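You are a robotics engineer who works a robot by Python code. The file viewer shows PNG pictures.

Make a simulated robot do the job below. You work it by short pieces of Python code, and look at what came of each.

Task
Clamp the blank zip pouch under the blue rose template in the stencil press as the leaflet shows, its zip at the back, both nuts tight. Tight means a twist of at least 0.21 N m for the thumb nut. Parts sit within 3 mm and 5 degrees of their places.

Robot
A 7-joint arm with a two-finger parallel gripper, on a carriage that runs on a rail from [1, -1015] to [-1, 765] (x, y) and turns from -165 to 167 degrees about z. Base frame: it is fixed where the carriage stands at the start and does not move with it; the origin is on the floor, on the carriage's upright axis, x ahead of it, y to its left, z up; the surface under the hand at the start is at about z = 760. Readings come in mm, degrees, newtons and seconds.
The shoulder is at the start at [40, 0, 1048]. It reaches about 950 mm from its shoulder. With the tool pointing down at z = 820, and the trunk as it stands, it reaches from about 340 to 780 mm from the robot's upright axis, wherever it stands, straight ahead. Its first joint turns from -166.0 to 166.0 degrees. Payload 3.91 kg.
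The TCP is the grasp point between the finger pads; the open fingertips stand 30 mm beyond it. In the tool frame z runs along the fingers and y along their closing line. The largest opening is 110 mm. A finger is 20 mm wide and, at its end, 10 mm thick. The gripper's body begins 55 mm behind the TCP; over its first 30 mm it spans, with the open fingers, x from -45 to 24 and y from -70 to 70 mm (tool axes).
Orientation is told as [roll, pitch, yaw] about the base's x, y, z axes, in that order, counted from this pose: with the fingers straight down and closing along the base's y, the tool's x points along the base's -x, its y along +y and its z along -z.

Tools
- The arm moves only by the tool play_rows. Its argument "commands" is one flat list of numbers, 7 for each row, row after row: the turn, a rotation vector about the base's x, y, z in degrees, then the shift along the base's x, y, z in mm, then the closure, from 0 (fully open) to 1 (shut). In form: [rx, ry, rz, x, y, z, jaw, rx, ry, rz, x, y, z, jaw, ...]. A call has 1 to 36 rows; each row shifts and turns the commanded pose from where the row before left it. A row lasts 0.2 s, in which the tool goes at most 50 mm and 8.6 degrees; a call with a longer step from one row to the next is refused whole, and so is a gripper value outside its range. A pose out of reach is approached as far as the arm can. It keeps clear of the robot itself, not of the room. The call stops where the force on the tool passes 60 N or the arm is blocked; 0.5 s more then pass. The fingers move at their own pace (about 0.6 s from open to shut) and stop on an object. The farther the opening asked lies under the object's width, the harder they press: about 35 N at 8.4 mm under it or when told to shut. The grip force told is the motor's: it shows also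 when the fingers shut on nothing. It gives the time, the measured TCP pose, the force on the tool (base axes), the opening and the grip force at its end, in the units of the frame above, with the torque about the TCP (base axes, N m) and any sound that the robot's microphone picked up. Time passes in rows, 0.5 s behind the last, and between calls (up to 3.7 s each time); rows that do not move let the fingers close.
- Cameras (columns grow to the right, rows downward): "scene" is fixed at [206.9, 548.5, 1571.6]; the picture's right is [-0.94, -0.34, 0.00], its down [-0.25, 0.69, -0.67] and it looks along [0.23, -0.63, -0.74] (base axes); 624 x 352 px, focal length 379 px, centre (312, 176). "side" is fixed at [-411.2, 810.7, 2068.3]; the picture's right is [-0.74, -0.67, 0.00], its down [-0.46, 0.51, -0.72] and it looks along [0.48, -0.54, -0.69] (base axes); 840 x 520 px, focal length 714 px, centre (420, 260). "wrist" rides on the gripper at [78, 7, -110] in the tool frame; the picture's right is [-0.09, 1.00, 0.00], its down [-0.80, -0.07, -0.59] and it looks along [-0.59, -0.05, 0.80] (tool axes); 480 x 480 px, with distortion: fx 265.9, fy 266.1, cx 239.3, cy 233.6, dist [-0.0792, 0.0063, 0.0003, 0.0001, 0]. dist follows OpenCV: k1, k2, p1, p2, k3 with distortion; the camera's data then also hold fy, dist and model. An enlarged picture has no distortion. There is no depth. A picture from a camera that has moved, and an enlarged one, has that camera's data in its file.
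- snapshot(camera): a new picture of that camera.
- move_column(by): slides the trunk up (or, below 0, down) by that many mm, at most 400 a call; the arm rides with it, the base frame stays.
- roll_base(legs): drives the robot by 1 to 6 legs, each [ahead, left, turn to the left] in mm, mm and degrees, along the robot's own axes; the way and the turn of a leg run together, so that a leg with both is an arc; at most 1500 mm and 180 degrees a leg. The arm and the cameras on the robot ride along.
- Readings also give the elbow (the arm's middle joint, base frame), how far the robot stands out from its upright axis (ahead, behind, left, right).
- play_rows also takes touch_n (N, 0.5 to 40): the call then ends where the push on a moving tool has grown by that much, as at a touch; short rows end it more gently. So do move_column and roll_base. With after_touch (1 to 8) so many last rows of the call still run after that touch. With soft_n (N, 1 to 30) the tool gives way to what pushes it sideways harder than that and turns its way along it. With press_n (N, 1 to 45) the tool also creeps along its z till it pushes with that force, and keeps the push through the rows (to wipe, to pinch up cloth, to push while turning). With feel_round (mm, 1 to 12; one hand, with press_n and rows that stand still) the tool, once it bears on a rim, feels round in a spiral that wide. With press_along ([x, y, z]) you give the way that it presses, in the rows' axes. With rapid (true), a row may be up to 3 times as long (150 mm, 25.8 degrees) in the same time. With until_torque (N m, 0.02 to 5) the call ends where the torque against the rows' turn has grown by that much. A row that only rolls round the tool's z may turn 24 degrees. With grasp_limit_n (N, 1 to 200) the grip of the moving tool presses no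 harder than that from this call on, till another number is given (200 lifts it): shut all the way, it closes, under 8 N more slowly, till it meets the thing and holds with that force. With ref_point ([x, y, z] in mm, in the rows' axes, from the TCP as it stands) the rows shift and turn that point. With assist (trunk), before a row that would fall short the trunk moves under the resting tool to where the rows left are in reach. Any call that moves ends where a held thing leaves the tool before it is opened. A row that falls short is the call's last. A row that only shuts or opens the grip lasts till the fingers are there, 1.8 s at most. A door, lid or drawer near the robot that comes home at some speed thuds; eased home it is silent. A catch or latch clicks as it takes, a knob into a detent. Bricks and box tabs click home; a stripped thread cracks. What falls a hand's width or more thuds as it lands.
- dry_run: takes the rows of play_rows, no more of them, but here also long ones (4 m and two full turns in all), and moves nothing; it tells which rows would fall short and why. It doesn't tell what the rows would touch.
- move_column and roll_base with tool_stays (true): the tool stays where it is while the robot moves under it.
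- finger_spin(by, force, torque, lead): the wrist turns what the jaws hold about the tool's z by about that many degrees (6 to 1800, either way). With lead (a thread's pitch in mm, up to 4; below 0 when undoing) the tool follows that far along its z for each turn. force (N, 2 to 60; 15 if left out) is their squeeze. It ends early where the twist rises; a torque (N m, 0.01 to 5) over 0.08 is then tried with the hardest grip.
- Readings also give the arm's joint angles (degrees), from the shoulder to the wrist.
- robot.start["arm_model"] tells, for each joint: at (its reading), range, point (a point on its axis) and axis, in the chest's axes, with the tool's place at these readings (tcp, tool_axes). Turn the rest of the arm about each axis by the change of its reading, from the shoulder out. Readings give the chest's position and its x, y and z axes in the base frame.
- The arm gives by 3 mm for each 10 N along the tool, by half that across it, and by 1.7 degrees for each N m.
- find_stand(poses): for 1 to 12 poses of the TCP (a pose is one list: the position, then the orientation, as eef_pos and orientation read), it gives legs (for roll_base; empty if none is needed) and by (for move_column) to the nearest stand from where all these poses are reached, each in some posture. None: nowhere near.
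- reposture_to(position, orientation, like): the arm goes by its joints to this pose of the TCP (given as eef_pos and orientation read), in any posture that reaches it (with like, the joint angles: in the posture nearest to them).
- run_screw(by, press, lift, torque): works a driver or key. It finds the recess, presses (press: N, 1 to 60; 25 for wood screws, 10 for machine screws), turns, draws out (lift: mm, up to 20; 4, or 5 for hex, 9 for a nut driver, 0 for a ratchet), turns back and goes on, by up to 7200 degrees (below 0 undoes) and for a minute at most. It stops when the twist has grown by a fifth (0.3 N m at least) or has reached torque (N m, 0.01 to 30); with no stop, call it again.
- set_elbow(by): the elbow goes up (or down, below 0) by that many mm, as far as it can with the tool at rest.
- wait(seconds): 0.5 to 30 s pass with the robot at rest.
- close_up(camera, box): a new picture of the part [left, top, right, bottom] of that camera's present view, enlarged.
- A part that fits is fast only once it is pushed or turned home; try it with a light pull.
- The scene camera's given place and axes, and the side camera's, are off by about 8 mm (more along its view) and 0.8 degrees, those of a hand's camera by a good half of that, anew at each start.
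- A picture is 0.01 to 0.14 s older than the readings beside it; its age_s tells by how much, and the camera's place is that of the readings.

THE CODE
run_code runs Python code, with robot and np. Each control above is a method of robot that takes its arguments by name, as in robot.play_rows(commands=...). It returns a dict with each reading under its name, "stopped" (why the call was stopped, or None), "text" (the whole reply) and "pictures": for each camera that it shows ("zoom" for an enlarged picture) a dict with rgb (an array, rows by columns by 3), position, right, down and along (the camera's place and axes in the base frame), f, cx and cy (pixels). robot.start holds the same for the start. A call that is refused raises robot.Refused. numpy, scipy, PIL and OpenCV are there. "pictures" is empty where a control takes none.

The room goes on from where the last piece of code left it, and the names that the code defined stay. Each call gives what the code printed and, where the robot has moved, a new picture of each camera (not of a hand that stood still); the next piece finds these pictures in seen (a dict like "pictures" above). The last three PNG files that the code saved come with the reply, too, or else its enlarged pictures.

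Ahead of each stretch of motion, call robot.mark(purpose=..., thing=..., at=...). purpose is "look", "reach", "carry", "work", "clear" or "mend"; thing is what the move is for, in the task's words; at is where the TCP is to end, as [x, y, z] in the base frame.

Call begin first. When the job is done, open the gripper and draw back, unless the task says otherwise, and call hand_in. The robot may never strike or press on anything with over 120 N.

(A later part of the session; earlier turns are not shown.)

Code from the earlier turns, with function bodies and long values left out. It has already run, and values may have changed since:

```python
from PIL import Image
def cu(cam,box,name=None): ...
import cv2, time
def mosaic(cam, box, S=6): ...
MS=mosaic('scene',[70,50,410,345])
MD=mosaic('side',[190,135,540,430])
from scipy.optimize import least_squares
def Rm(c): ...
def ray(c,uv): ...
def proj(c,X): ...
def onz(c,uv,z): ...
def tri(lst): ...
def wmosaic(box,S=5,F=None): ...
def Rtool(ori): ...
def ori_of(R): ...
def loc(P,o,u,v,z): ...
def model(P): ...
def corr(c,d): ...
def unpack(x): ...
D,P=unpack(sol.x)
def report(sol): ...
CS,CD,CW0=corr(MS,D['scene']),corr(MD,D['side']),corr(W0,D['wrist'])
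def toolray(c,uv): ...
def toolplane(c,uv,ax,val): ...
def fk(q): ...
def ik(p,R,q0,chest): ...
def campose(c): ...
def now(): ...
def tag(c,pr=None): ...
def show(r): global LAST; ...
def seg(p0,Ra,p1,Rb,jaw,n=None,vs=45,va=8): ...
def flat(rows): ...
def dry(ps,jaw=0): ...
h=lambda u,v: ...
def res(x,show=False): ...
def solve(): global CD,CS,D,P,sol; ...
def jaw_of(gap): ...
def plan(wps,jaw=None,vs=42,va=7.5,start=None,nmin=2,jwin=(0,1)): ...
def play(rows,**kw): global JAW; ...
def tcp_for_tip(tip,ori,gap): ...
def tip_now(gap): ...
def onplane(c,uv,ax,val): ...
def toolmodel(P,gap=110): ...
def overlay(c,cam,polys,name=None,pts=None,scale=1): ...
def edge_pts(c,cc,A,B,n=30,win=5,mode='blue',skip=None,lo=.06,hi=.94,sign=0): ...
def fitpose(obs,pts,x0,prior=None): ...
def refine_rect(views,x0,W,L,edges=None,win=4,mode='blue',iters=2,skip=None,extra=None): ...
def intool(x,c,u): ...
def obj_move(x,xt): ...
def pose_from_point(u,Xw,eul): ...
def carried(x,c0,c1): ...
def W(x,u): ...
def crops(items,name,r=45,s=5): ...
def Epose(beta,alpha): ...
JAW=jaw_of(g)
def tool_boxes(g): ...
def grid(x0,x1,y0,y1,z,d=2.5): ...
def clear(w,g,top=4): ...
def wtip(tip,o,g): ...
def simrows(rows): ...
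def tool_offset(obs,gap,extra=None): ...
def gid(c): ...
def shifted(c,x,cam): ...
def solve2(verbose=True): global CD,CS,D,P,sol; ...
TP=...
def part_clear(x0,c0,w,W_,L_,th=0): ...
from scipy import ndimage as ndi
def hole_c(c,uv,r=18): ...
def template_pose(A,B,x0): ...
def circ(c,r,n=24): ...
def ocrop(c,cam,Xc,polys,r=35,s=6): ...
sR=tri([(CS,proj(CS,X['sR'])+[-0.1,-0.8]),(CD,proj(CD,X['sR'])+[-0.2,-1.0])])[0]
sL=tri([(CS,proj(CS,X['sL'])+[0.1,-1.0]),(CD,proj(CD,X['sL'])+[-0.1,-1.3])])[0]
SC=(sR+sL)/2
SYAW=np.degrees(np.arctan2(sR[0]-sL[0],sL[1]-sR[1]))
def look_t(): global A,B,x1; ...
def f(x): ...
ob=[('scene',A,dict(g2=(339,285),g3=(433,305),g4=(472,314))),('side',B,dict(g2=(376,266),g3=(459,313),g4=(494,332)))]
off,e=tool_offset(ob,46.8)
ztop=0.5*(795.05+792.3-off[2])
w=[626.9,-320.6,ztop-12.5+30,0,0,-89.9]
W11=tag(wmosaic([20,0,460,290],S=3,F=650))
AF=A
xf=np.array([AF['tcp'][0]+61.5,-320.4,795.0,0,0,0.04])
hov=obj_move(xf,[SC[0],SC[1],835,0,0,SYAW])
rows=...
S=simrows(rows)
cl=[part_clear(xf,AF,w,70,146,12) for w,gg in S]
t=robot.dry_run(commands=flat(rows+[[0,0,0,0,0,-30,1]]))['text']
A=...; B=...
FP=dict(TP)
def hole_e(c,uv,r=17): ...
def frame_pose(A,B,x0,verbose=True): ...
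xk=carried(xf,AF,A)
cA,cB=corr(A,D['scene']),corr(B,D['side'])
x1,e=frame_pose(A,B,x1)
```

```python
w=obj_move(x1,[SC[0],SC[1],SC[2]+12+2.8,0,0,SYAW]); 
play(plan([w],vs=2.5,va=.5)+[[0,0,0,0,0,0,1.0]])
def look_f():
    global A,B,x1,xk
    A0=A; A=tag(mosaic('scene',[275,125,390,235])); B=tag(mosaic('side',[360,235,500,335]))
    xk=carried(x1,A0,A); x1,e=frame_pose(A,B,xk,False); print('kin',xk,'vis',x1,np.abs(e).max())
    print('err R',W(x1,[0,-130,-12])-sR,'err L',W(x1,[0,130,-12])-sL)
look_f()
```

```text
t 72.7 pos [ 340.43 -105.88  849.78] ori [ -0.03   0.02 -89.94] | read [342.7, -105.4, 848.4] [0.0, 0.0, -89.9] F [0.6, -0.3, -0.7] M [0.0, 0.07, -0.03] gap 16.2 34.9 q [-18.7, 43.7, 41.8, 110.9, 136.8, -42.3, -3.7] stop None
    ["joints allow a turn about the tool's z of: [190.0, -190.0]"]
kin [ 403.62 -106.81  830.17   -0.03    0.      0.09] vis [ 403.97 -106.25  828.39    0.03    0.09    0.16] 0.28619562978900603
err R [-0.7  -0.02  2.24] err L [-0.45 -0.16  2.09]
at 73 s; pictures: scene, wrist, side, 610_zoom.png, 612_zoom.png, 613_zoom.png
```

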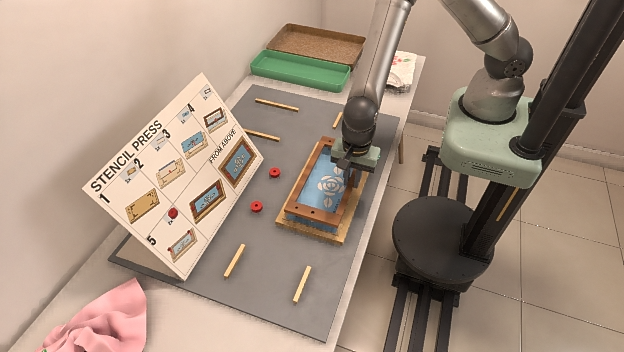

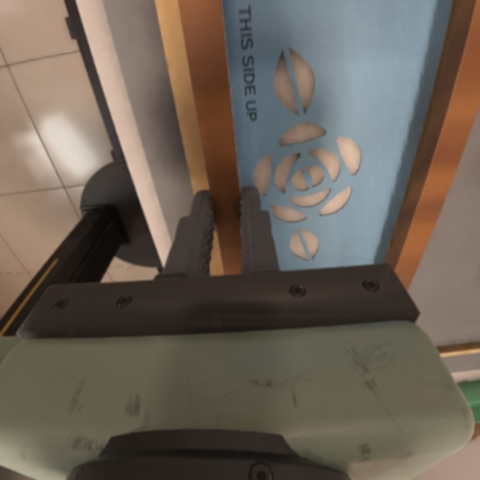

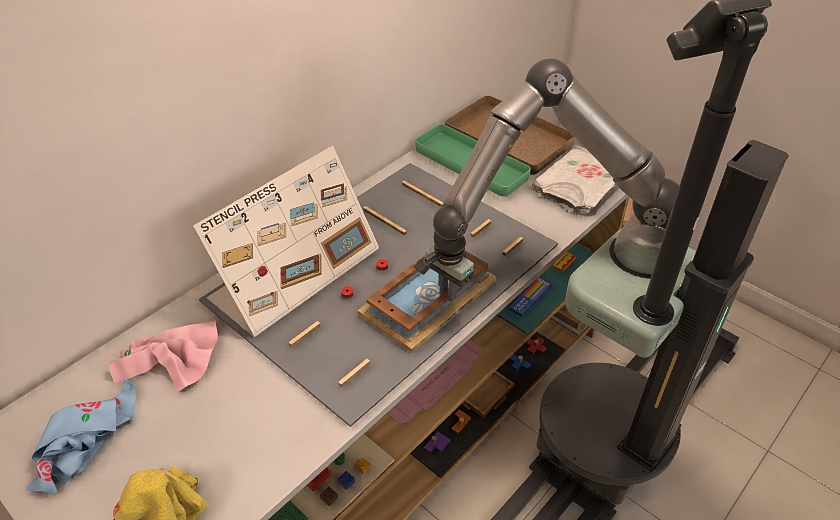

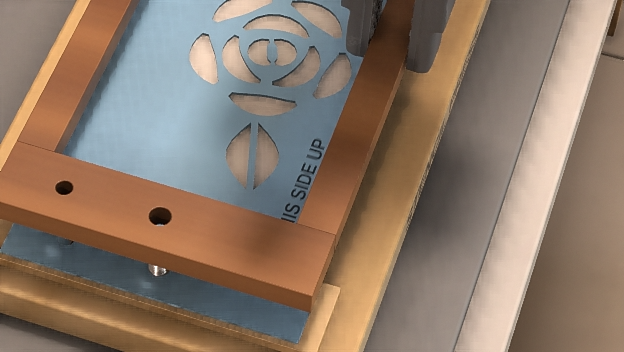

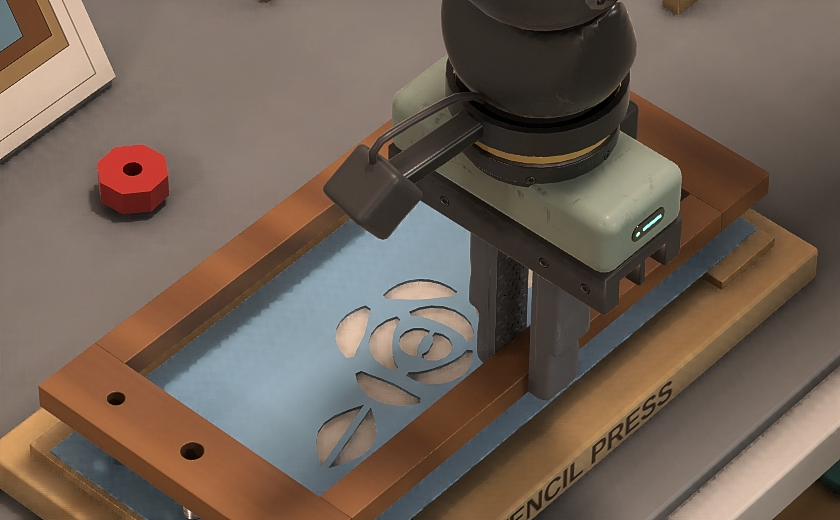

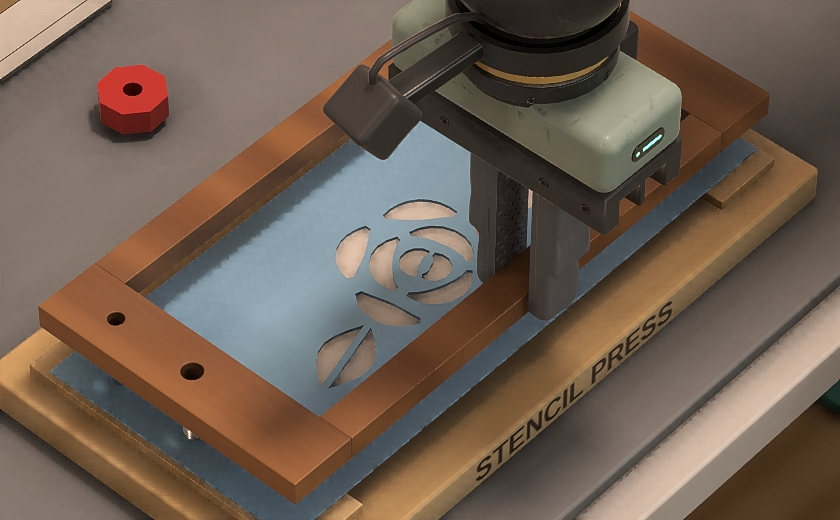

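```python
rows=[[0,0,0.02,0.25,0.05,-1,1.0]]*2+[[0,0,0,0,0,-1.25,1.0]]*4+[[0,0,0,0,0,-2,1.0]]*6+[[0,0,0,0,0,-1,1.0]]*3
play(rows,touch_n=4)
A0=A; A=tag(mosaic('scene',[260,115,410,255])); B=tag(mosaic('side',[350,220,520,360])); x1=carried(x1,A0,A); print(x1)
Image.fromarray(A['rgb']).save('a.png'); Image.fromarray(B['rgb']).save('b.png')
```

```text
t 76.0 pos [ 342.08 -106.68  825.87] ori [  0.01   0.02 -89.89] | read [343.0, -105.8, 825.8] [0.0, 0.0, -89.9] F [-0.2, 0.2, -1.0] M [0.03, 0.02, -0.06] gap 16.2 34.7 q [-20.1, 45.9, 39.7, 110.9, 134.5, -40.1, -2.0] stop None
    ["joints allow a turn about the tool's z of: [190.0, -190.0]"]
[ 405.63 -106.99  804.53    0.03    0.05    0.21]
at 76 s; pictures: scene, wrist, side, a.png, b.png
```

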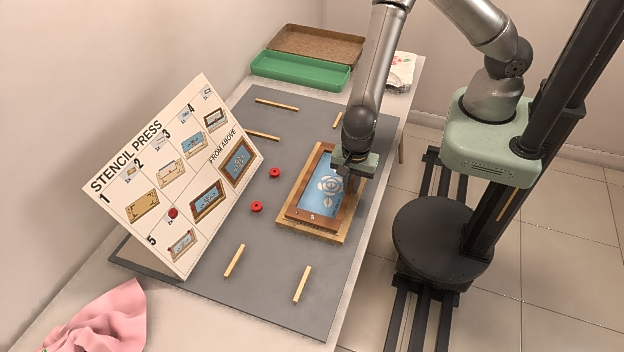

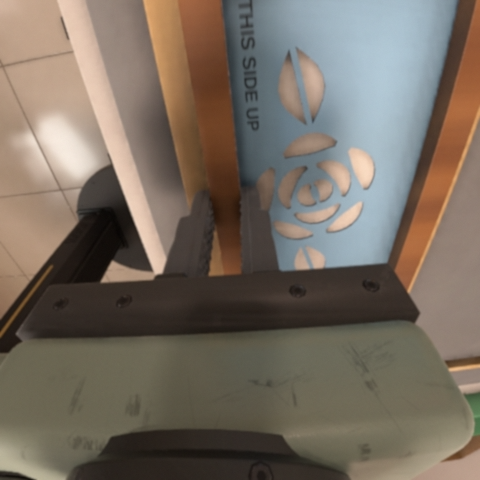

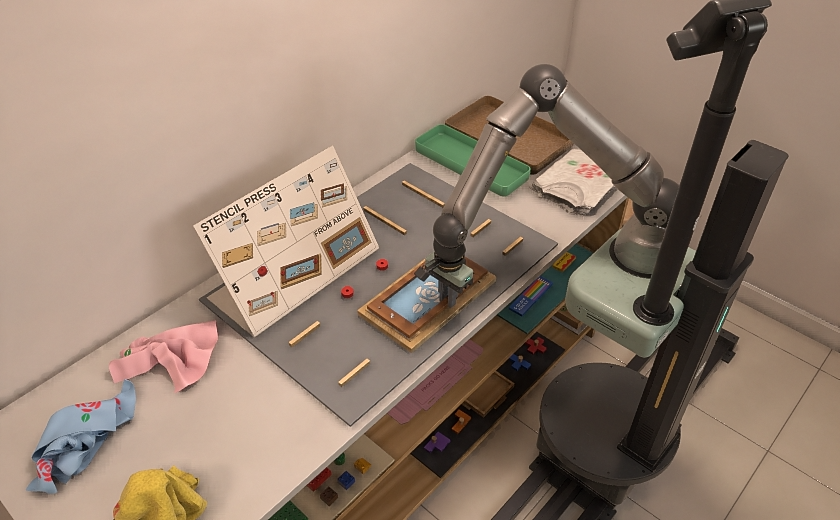

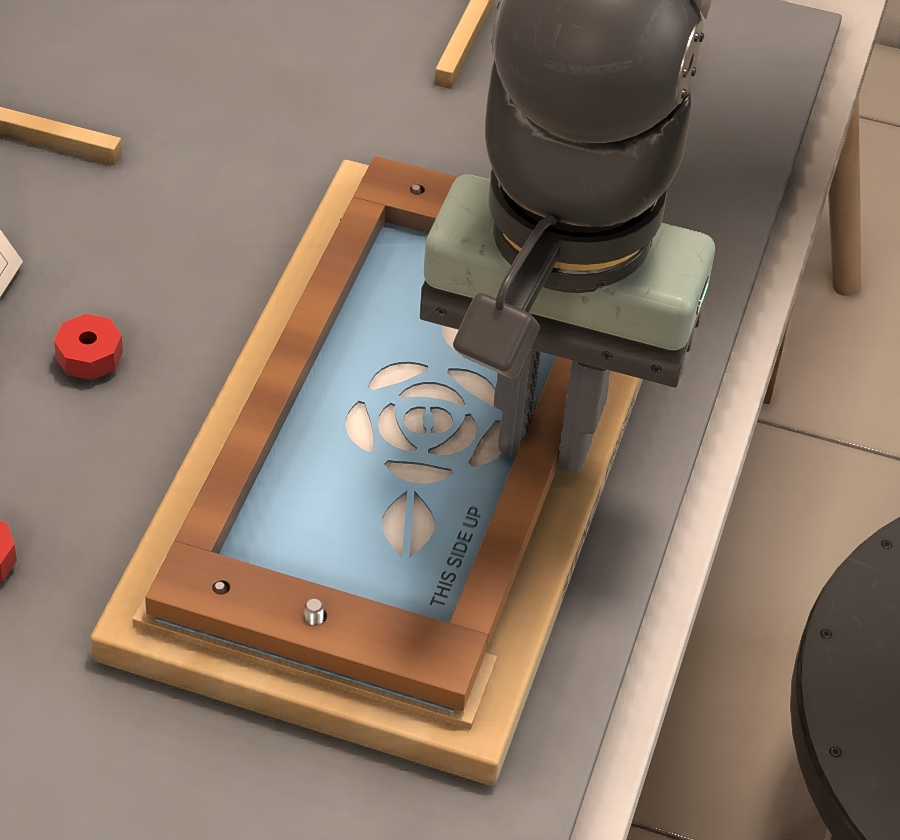

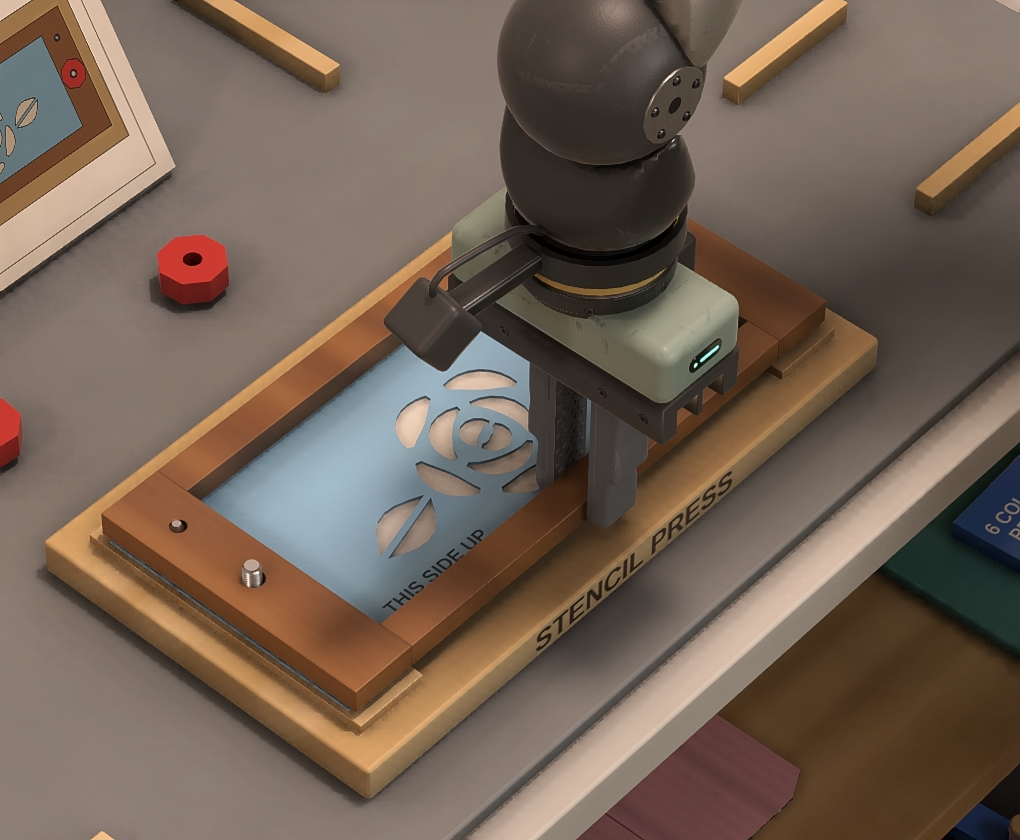

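```python
def topview(c,cam,ctr,half,s=12):
    cc=corr(c,D[cam]); n=int(2*half*s); ii,jj=np.meshgrid(np.arange(n),np.arange(n),indexing='ij')
    Xw=np.stack([ctr[0]+half-(ii+.5)/s,ctr[1]+half-(jj+.5)/s,np.full(ii.shape,ctr[2])],-1); uv=proj(cc,Xw).astype(np.float32)
    return cv2.remap(c['rgb'],uv[...,0],uv[...,1],cv2.INTER_CUBIC)
def nut_verts(x):
    a=np.radians(x[3]+22.5+45*np.arange(8)); r=x[4]/2/np.cos(np.radians(22.5)); t=np.c_[x[0]+r*np.cos(a),x[1]+r*np.sin(a),np.full(8,x[2])]; return np.vstack([t,t-[0,0,x[5]]])
def red_contour(c,cc,Xw,r=60):
    u,v=np.round(proj(cc,Xw)).astype(int); im=c['rgb'][v-r:v+r,u-r:u+r].astype(np.float32); im=cv2.resize(im,None,fx=4,fy=4,interpolation=cv2.INTER_LINEAR)
    m=((im[...,0]-im[...,1])/(im[...,0]+im[...,1]+1)>0.36).astype(np.uint8); cs,_=cv2.findContours(m,cv2.RETR_EXTERNAL,cv2.CHAIN_APPROX_NONE); ct=max(cs,key=len)[:,0].astype(float)
    return ((ct+.5)/4-.5+[u-r,v-r])[::6]
def hull_dist(pts,V):
    from scipy.spatial import ConvexHull
    eq=ConvexHull(V).equations; return (pts@eq[:,:2].T+eq[:,2]).max(1)
NUT={}
for n in('nR','nL'):
    Xn=model(P)[n]; cts=[(cc,red_contour(c,cc,Xn-[0,0,5]),hole_e(c,proj(cc,Xn))) for c,cc in((MS,CS),(MD,CD))]
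    best=min((least_squares(lambda x:np.concatenate([np.r_[hull_dist(ct,proj(cc,nut_verts(x))),5*(proj(cc,x[:3])-h_[0])] for cc,ct,h_ in cts]),np.r_[Xn,a0,28,12]) for a0 in(0,15,30)),key=lambda s:s.cost)
    NUT[n]=best.x; print(n,best.x,np.abs(best.fun).mean(),[h_[1][1]*((Xn-cc['position'])@cc['along'])/cc['f'] for cc,ct,h_ in cts])
Image.fromarray(np.hstack([topview(MS,'scene',NUT[n][:3],22) for n in NUT])).save('a.png')
```

```text
nR [ 566.03 -105.14  785.44   51.18   28.87   12.59] 0.28601233278108845 [np.float64(8.420323130929852), np.float64(8.36092688998715)]
nL [560.34  24.41 785.97  -4.05  28.86  12.62] 0.3232169994744525 [np.float64(8.545824904449331), np.float64(8.551891277759436)]
at 76 s; pictures: a.png
```

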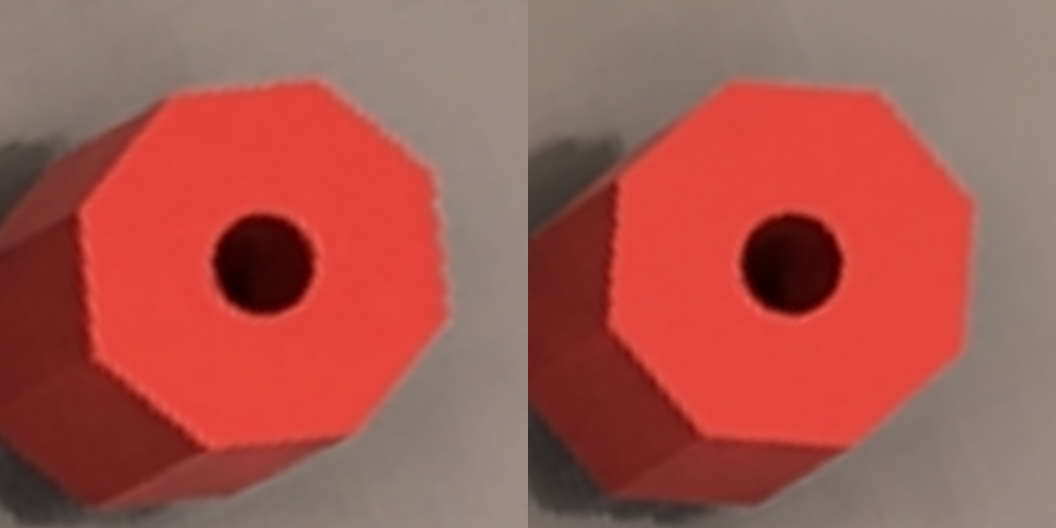

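```python
robot.mark(purpose="clear",thing="frame of the stencil press",at=[343,-106,860])
g=48; j=jaw_of(g)
play([[0,0,0,0,0,0,j],[0,0,0,0,0,10,j],[0,0,0,0,0,20,j]])
robot.mark(purpose="reach",thing="first thumb nut",at=[566,-105,806])
rows=plan([[440,-106,868,0,0,-87],[555,-105,858,0,0,-84],[564,-104.5,832,0,0,-84]],vs=36)
print([clear(w,gg,1)[0] for w,gg in simrows(rows)])
t=robot.dry_run(commands=flat(rows))['text']; print(len(rows),t)
if 'every row' in t:
    play(rows)
    Wn=tag(wmosaic([130,80,330,280],S=4,F=1000)); Image.fromarray(Wn['rgb']).save('a.png')
    A=tag(mosaic('scene',[240,95,410,255])); B=tag(mosaic('side',[340,200,520,360]))
    Image.fromarray(A['rgb']).save('b.png'); Image.fromarray(B['rgb']).save('c.png')
```

```text
t 77.3 pos [ 340.46 -106.78  856.29] ori [ -0.14   0.02 -89.83] | read [342.8, -106.0, 854.7] [0.0, 0.0, -89.8] F [-0.4, 0.2, 0.3] M [0.02, -0.03, 0.02] gap 48.3 0.1 q [-17.9, 43.0, 42.9, 111.0, 137.2, -43.1, -4.0] stop None
    ["joints allow a turn about the tool's z of: [190.0, -190.0]"]
[(44.7, 'base', 'upend'), (49.9, 'base', 'upend'), (52.5, 'base', 'lowend'), (52.4, 'base', 'lowend'), (50.5, 'base', 'lowend'), (48.0, 'base', 'lowend'), (46.6, 'base', 'lowend'), (33.5, 'leaflet', 'upend')]
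8 every row is in reach
t 79.3 pos [ 564.77 -102.87  830.77] ori [ -0.07  -0.19 -84.13] | read [567.4, -101.7, 831.1] [0.1, -0.2, -84.1] F [-0.1, -0.8, 0.1] M [0.01, 0.01, 0.0] gap 48.3 0.1 q [-14.1, 64.0, 41.2, 70.2, 137.2, -61.0, -36.4] stop None
    ["joints allow a turn about the tool's z of: [220.0, -140.0]"]
at 79 s; pictures: scene, wrist, side, a.png, b.png, c.png
```

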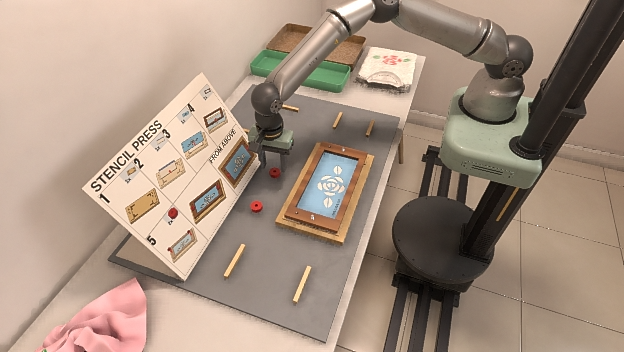

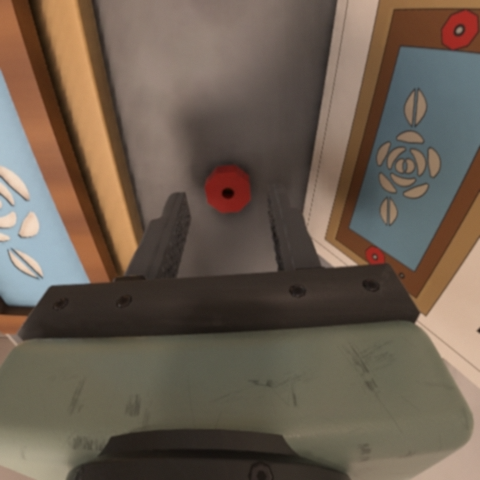

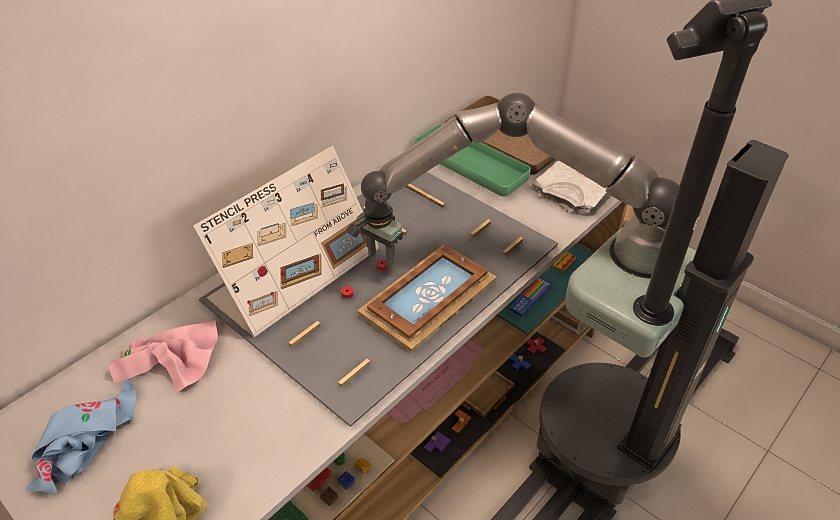

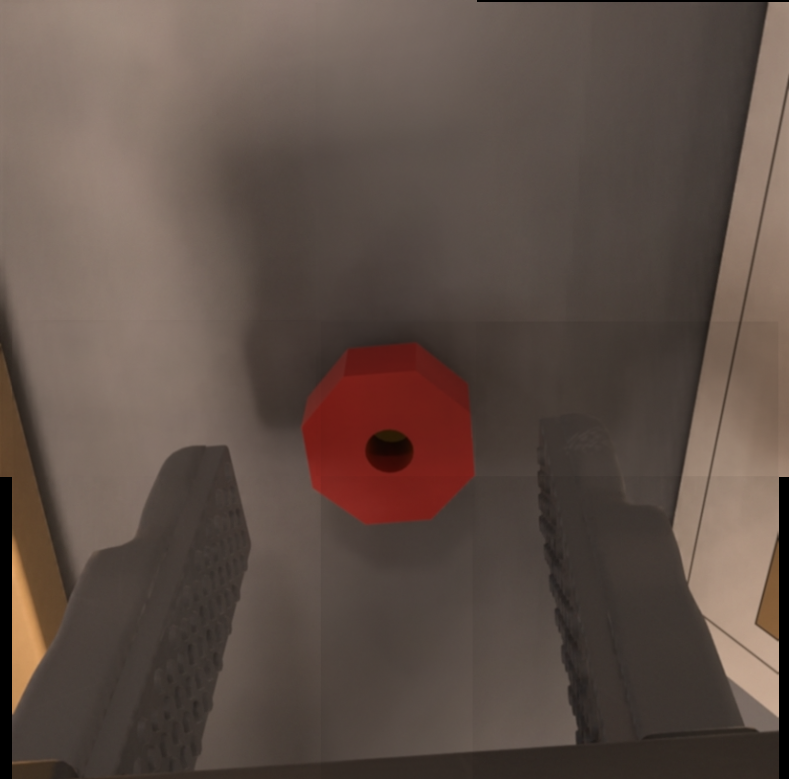

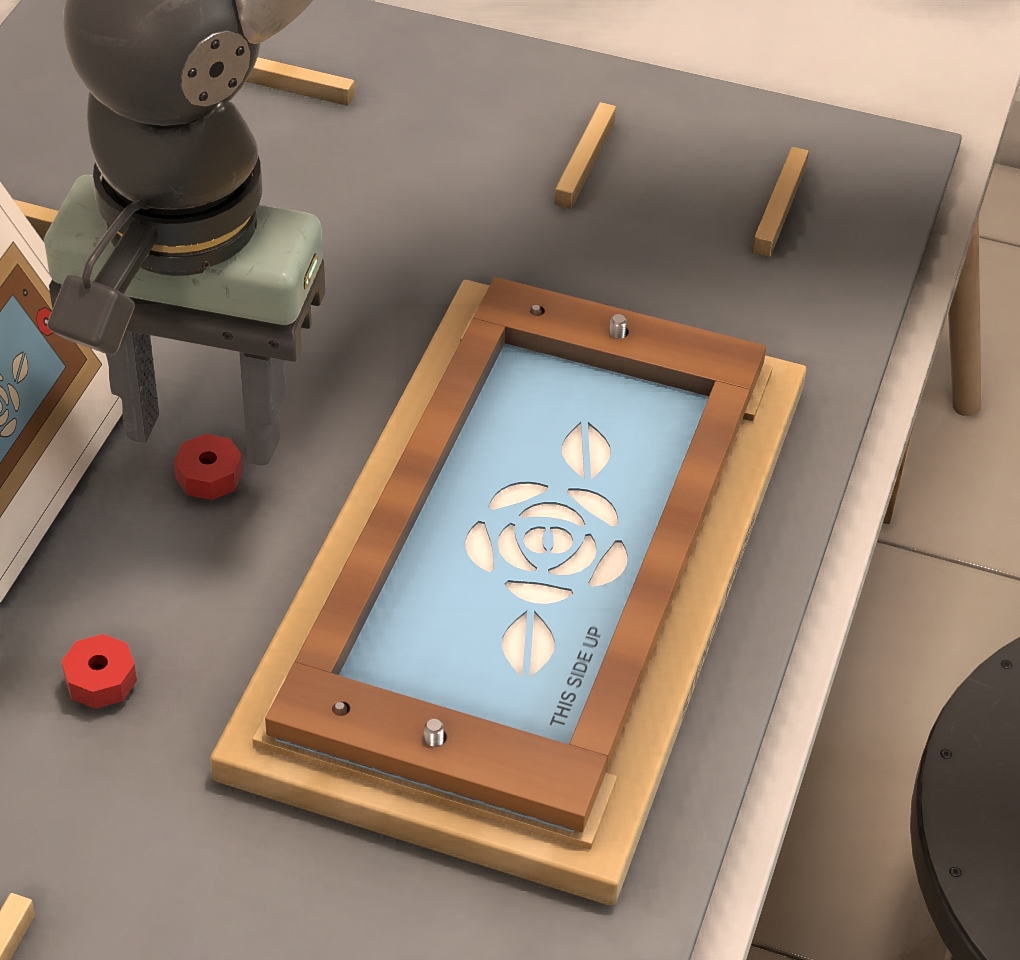

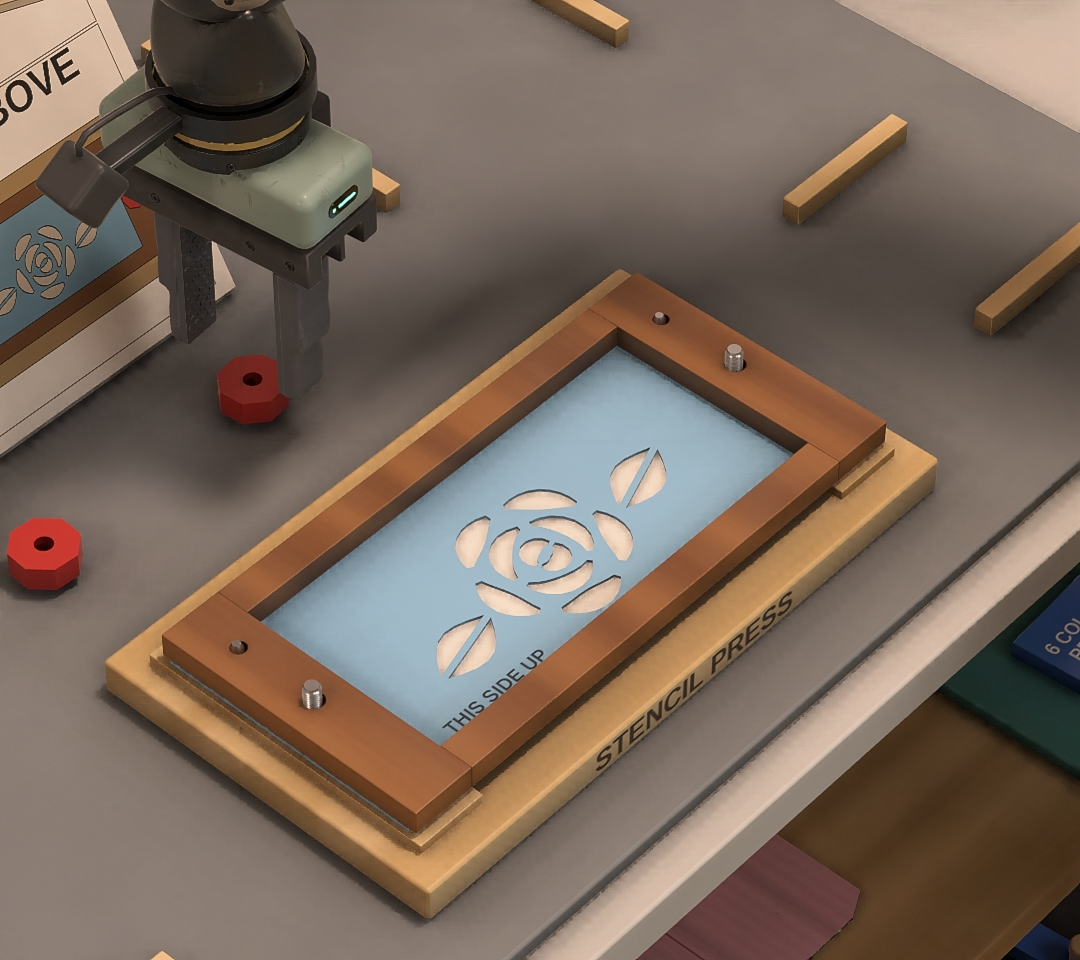

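```python
cA,cB=corr(A,D['scene']),corr(B,D['side'])
xfs,e=fitpose([(cA,dict(f1=(495,277),f2=(766,344),f3=(584,817),f4=(266,718))),(cB,dict(f1=(638,272),f2=(886,425),f3=(417,817),f4=(163,635)))],FP,[404,-106,804,0,0,0]); print('frame',xfs,e)
A['gap']=B['gap']=48.3
off,e=tool_offset([('scene',A,dict(g3=(227,335),g4=(273,343))),('side',B,dict(g2=(154,198),g3=(250,245),g4=(289,265)))],48.3); print(off,e,'nut rep',NUT['nR'][:3]-off[:3])
Cn=corr(Wn,D['wrist']); hc,dia=hole_e(Wn,(389,450),r=32); print(hc,dia)
V=[(345,374),(420,369),(470,409),(475,470),(432,519),(365,524),(313,488),(303,428)]
for z in (785.5,787,788.5,790):
    Q=np.array([onz(Cn,v,z) for v in V]); c=Q.mean(0); print(z,onz(Cn,hc,z),c,'AF',np.linalg.norm(Q-c,axis=1).mean()*2*np.cos(np.radians(22.5)),'ang',np.mean((np.degrees(np.arctan2(Q[:,1]-c[1],Q[:,0]-c[0]))-22.5)%45))
```

```text
frame [ 404.33 -107.98  803.28   -0.15   -0.31    0.11] [-0.59 -0.47  0.39  2.62  0.1   0.38 -0.76  0.18 -0.67 -0.15  1.91 -1.55  0.42 -0.83 -0.27  0.43]
[ 1.18  0.46 -0.19 -0.01  0.14  0.17] 0.40727545353054384 nut rep [ 564.85 -105.6   785.63]
[388.99 450.73] (42.65131759643555, 47.79802322387695)
785.5 [ 564.13 -105.35  785.5 ] [ 564.38 -105.17  785.5 ] AF 29.9362802809749 ang 6.109139612959335
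787 [ 564.19 -104.56  787.  ] [ 564.43 -104.37  787.  ] AF 29.65559394303318 ang 6.109139612959294
788.5 [ 564.25 -103.76  788.5 ] [ 564.49 -103.58  788.5 ] AF 29.374907605091433 ang 6.1091396129592805
790 [ 564.31 -102.96  790.  ] [ 564.55 -102.78  790.  ] AF 29.09422126714971 ang 6.109139612959318
at 79 s; pictures: none, as the robot has not moved
```

```python
def go_fine(w,vs=10,tol=0.8):
    play(plan([w],vs=vs)+[[0,0,0,0,0,0,JAW]])
    p,R=now(); return np.array(w[:3])-p
w=[564.3,-105.3,804.2,0,0,-83.9]
d=go_fine(w); print(d)
rows=([[0,0,0]+list(d*0.8)+[JAW],[0,0,0,0,0,0,JAW]] if np.abs(d[1:]).max()>0.9 else [])+[[0,0,0,0,0,0,1.0]]
play(rows)
def nut_in_hand(c,ztool,guess=None):
    cc=corr(c,D['wrist']); R=Rtool(c['ori']); uv,dia=hole_e(c,proj(cc,c['tcp']+R@[0,0,ztool]) if guess is None else guess,r=40)
    return uv,dia,toolplane(cc,uv,2,ztool)
Wg=tag(wmosaic([130,80,330,280],S=4,F=1000)); Image.fromarray(Wg['rgb']).save('a.png')
ZN=Wg['tcp'][2]-785.6; print(ZN,nut_in_hand(Wg,ZN))
```

```text
t 80.5 pos [ 564.98 -107.32  803.8 ] ori [ -0.09  -0.21 -84.17] | read [567.0, -105.6, 804.1] [0.1, -0.2, -84.1] F [-0.3, -0.1, -0.6] M [-0.05, 0.0, 0.01] gap 48.3 0.1 q [-13.9, 66.0, 40.3, 70.8, 135.9, -58.6, -35.8] stop None
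    ["joints allow a turn about the tool's z of: [220.0, -140.0]"]
[-0.68  2.02  0.4 ]
t 81.5 pos [ 564.94 -104.32  805.07] ori [  0.31  -0.15 -83.81] | read [564.9, -104.5, 804.0] [0.3, -0.1, -83.8] F [0.2, 0.2, -0.8] M [0.01, 0.02, 0.0] gap 28.5 35.1 q [-14.1, 65.8, 40.4, 71.1, 135.7, -58.3, -35.8] stop None
    ['mean force: [-0.36, 0.16, 0.03]', "joints allow a turn about the tool's z of: [220.0, -140.0]"]
19.47022414707908 (array([386.62, 519.54]), (46.59158706665039, 54.872833251953125), array([-0.8 , -0.23, 19.47]))
at 82 s; pictures: scene, wrist, side, a.png
```

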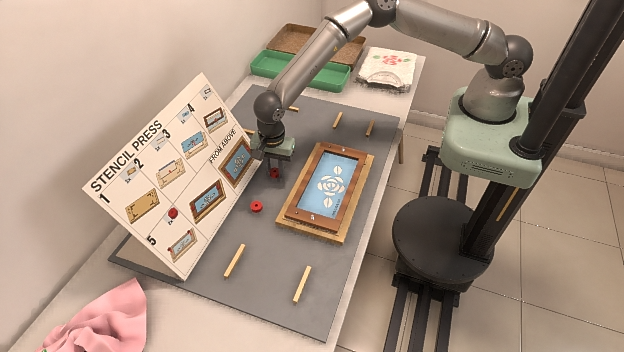

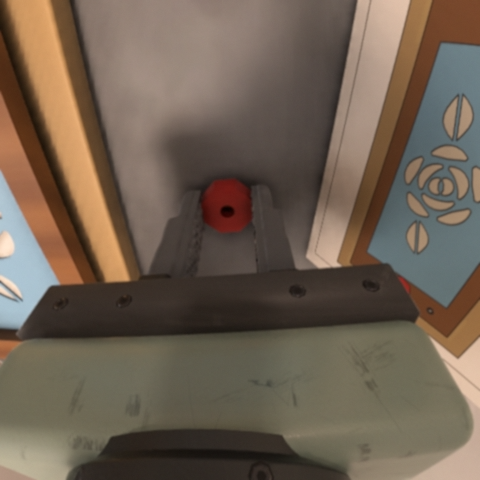

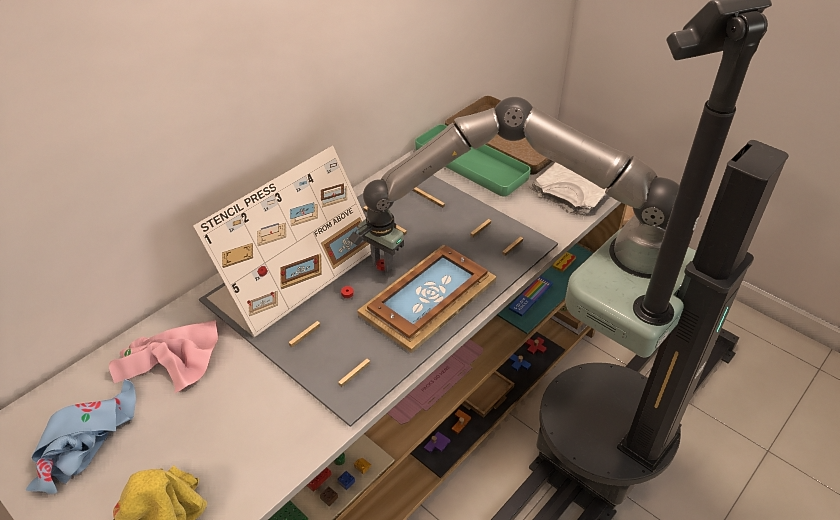

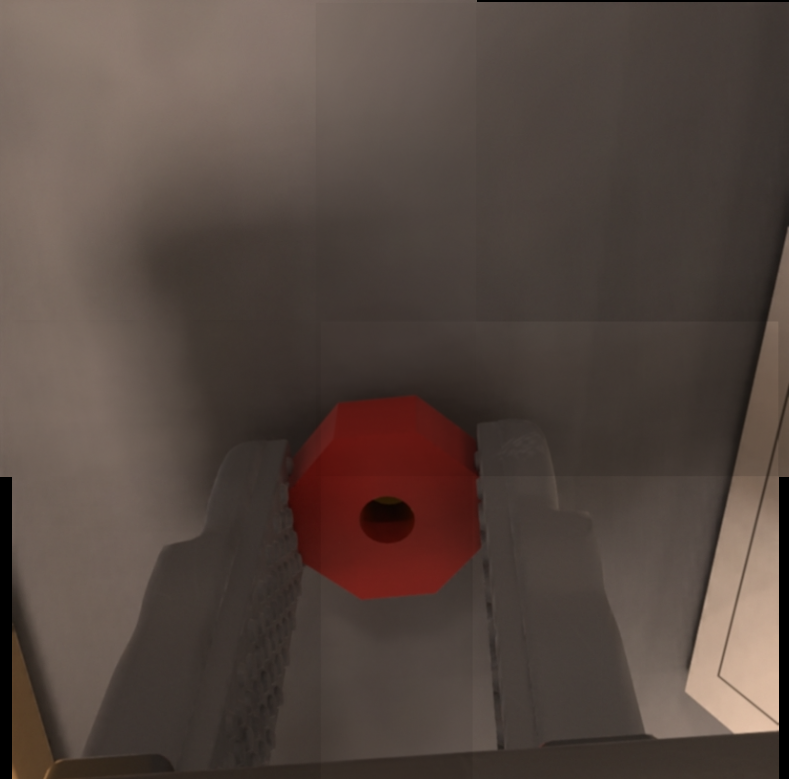

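```python
robot.mark(purpose="carry",thing="first thumb nut",at=[405,-236,849])
hov=np.array([403.8,-235.0,857.5,0,0,-66])
rows=plan([[558,-110,850,0,0,-83],[480,-175,872,0,0,-75],[408,-232,870,0,0,-66],hov+[0,0,2,0,0,0]],vs=32)+[[0,0,0,0,0,-2,1.0]]
t=robot.dry_run(commands=flat(rows))['text']; print(len(rows),t)
if 'every row' in t: play(rows)
def zoom_at(cam,Xw):
    c0=corr(robot.start['pictures'][cam],D[cam]); u,v=proj(c0,Xw); H,Wd=c0['rgb'].shape[:2]
    return tag(cu(cam,[float(u-Wd/12),float(v-H/12),float(u+Wd/12),float(v+H/12)]))
A=zoom_at('scene',sR+[0,0,30]); B=zoom_at('side',sR+[0,0,30])
crops([(A,'scene',sR+[0,0,10]),(B,'side',sR+[0,0,10])],'a.png',r=80,s=3)
Wh=tag(wmosaic([130,80,330,280],S=4,F=1000)); Image.fromarray(Wh['rgb']).save('b.png'); print(nut_in_hand(Wh,ZN))
```

```text
10 every row is in reach
t 83.8 pos [ 404.45 -236.06  857.7 ] ori [ -0.04   0.23 -66.01] | read [405.1, -233.9, 856.9] [-0.1, 0.3, -65.9] F [0.7, 0.2, -0.9] M [0.02, 0.02, -0.01] gap 28.5 35.0 q [4.8, 40.9, 47.9, 119.1, 133.0, -41.1, -39.8] stop None
    ["joints allow a turn about the tool's z of: [230.0, -150.0]"]
(array([386.55, 521.11]), (42.78117370605469, 56.56706237792969), array([-1.09, -0.28, 19.47]))
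at 84 s; pictures: scene, wrist, side, a.png, b.png
```

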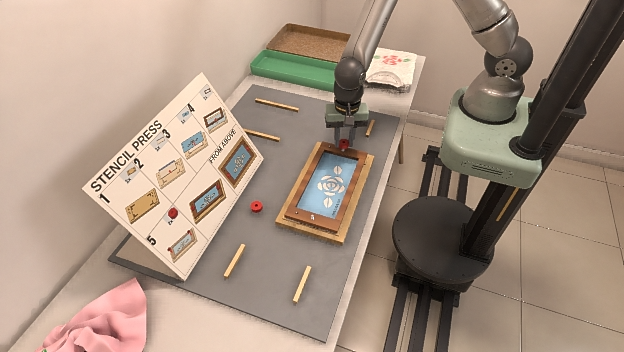

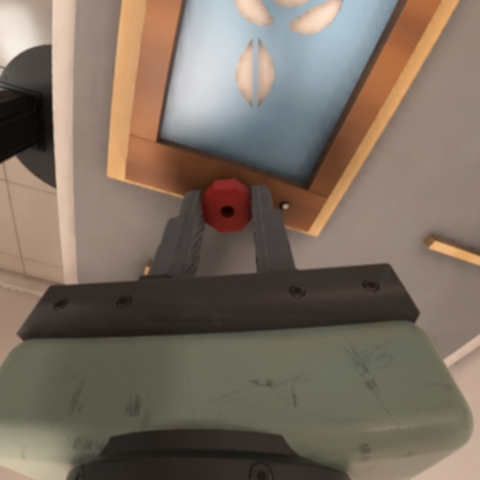

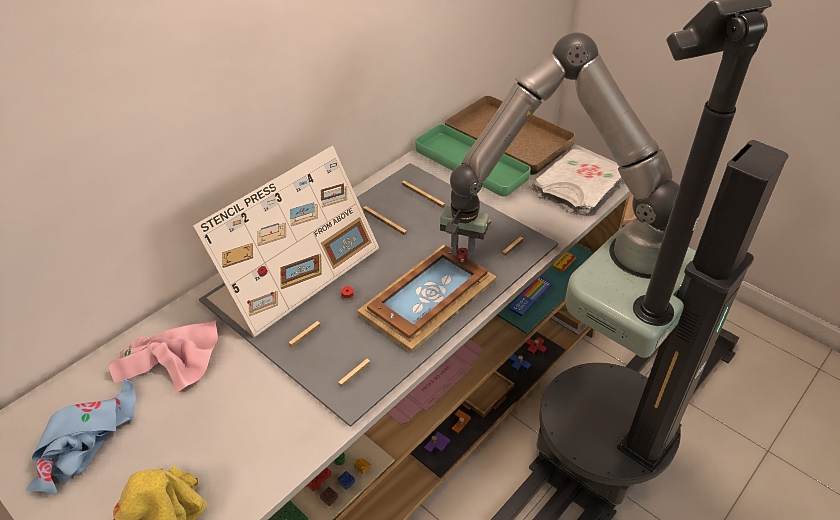

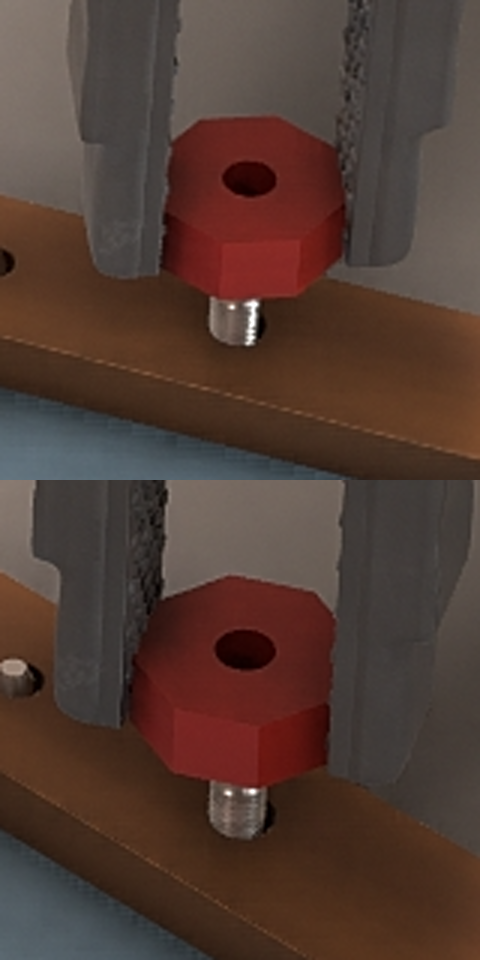

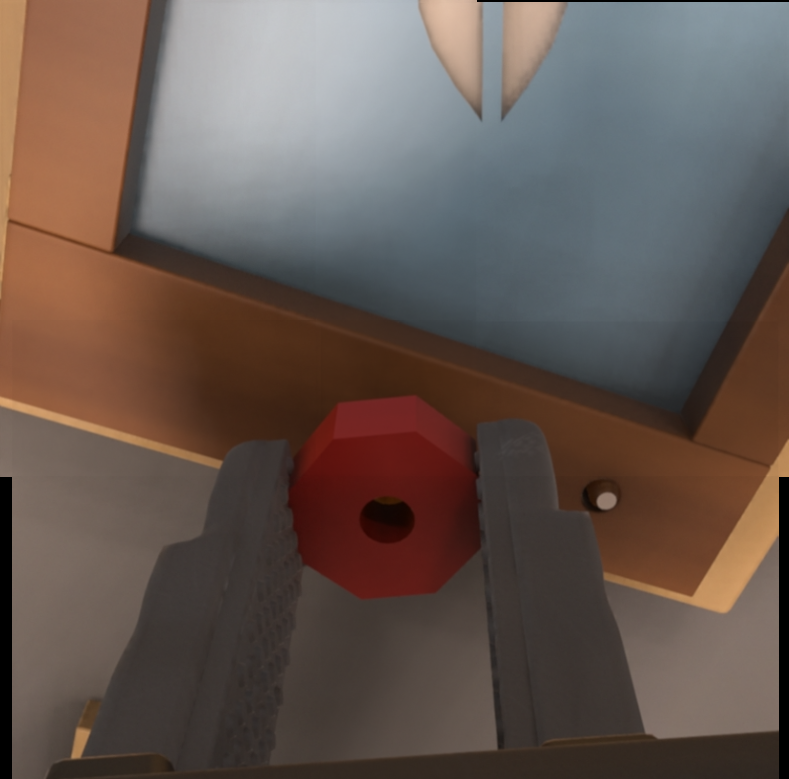

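```python
def nut_true(ztool,xy=(0,0),views=None,verbose=True):
    p,R=now(); Xk=p+R@[xy[0],xy[1],ztool]; l=[]
    for c,cam in views:
        cc=corr(c,D[cam]); uv0=proj(cc,Xk); u,v=np.round(uv0).astype(int); r=16
        g=cv2.GaussianBlur(c['rgb'][...,0].astype(np.float32),(0,0),3)[v-r:v+r+1,u-r:u+r+1]; i,j=np.unravel_index(np.argmin(g),g.shape)
        uv,dia=hole_e(c,(u-r+j,v-r+i+1),r=15); l.append((cc,uv))
        if verbose: print(cam,uv-uv0,dia)
    Xn,e=tri(l); return Xn,Xk,e
Xn,Xk,e=nut_true(ZN,(-0.8,-0.2),[(A,'scene'),(B,'side')]); print(Xn,Xk,e,'err',Xn-sR)
Ch=corr(Wh,D['wrist']); dz=Xk[2]-Xn[2]; pin=onz(Ch,(606.5,500.5),807.9+dz); print('pin rep',pin,'nut - stud by wrist',Xk[:2]-(pin[:2]-[42,0.15]))
```

```text
scene [-0.75  1.48] (11.795825958251953, 18.012332916259766)
side [-1.97  1.18] (13.377997398376465, 20.14042854309082)
[ 404.53 -235.48  838.44] [ 404.55 -236.81  838.22] [np.float64(0.01997717188056307), np.float64(0.01997717188064385)] err [-0.47  0.74 24.36]
pin rep [ 447.55 -237.52  807.68] nut - stud by wrist [-1.    0.86]
at 84 s; pictures: none, as the robot has not moved
```

```python
play([[0,-0.1,0,0.25,-0.3,-2.5,1.0]]*2+[[0,0,0,0,0,0,1.0]])
A=zoom_at('scene',sR+[0,0,30]); B=zoom_at('side',sR+[0,0,30])
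Xn,Xk,e=nut_true(ZN,(-0.8,-0.2),[(A,'scene'),(B,'side')]); err=Xn-sR; print('err',err)
if np.abs(err[:2]).max()<2.5:
    c=-0.6*err[:2]
    play([[0,0,0,c[0],c[1],-0.4,1.0]]+[[0,0,0,0,0,-0.8,1.0]]*10,touch_n=3)
    A=zoom_at('scene',sR+[0,0,30]); B=zoom_at('side',sR+[0,0,30])
    Xn,Xk,e=nut_true(ZN,(-0.8,-0.2),[(A,'scene'),(B,'side')]); print('err',Xn-sR)
crops([(A,'scene',sR+[0,0,10]),(B,'side',sR+[0,0,10])],'a.png',r=80,s=3)
```

```text
t 84.5 pos [ 404.11 -236.34  853.06] ori [ -0.14   0.19 -66.08] | read [405.7, -234.6, 853.3] [-0.2, 0.3, -66.0] F [0.8, 0.1, -0.4] M [0.01, 0.01, -0.01] gap 28.5 35.4 q [4.5, 41.3, 47.4, 119.2, 132.5, -40.7, -39.4] stop None
    ["joints allow a turn about the tool's z of: [230.0, -150.0]"]
scene [-2.04 -0.17] (11.912007331848145, 17.85630989074707)
side [-2.49 -0.87] (13.300497055053711, 20.23060417175293)
err [ 0.03 -0.24 19.92]
t 87.0 pos [ 404.26 -237.34  846.4 ] ori [ -0.03   0.22 -65.95] | read [405.4, -234.7, 845.9] [0.0, 0.2, -65.9] F [0.0, 0.3, -0.1] M [0.01, -0.11, 0.01] gap 28.5 35.2 q [3.9, 41.9, 46.5, 119.3, 131.4, -39.9, -38.7] stop stopped in row 10: the force on the tool changed by as much as was asked; the commanded pose now lies on the row's line, as far along as the tool got
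    ["joints allow a turn about the tool's z of: [230.0, -150.0]", "stopped in row 10: the force on the tool changed by as much as was asked; the commanded pose now lies on the row's line, as far along as the tool got"]
scene [-2.76  1.  ] (12.071599006652832, 17.46531105041504)
side [-4.07  0.33] (13.815109252929688, 19.86499786376953)
err [ 0.28 -0.25 13.24]
at 87 s; pictures: scene, wrist, side, a.png
```

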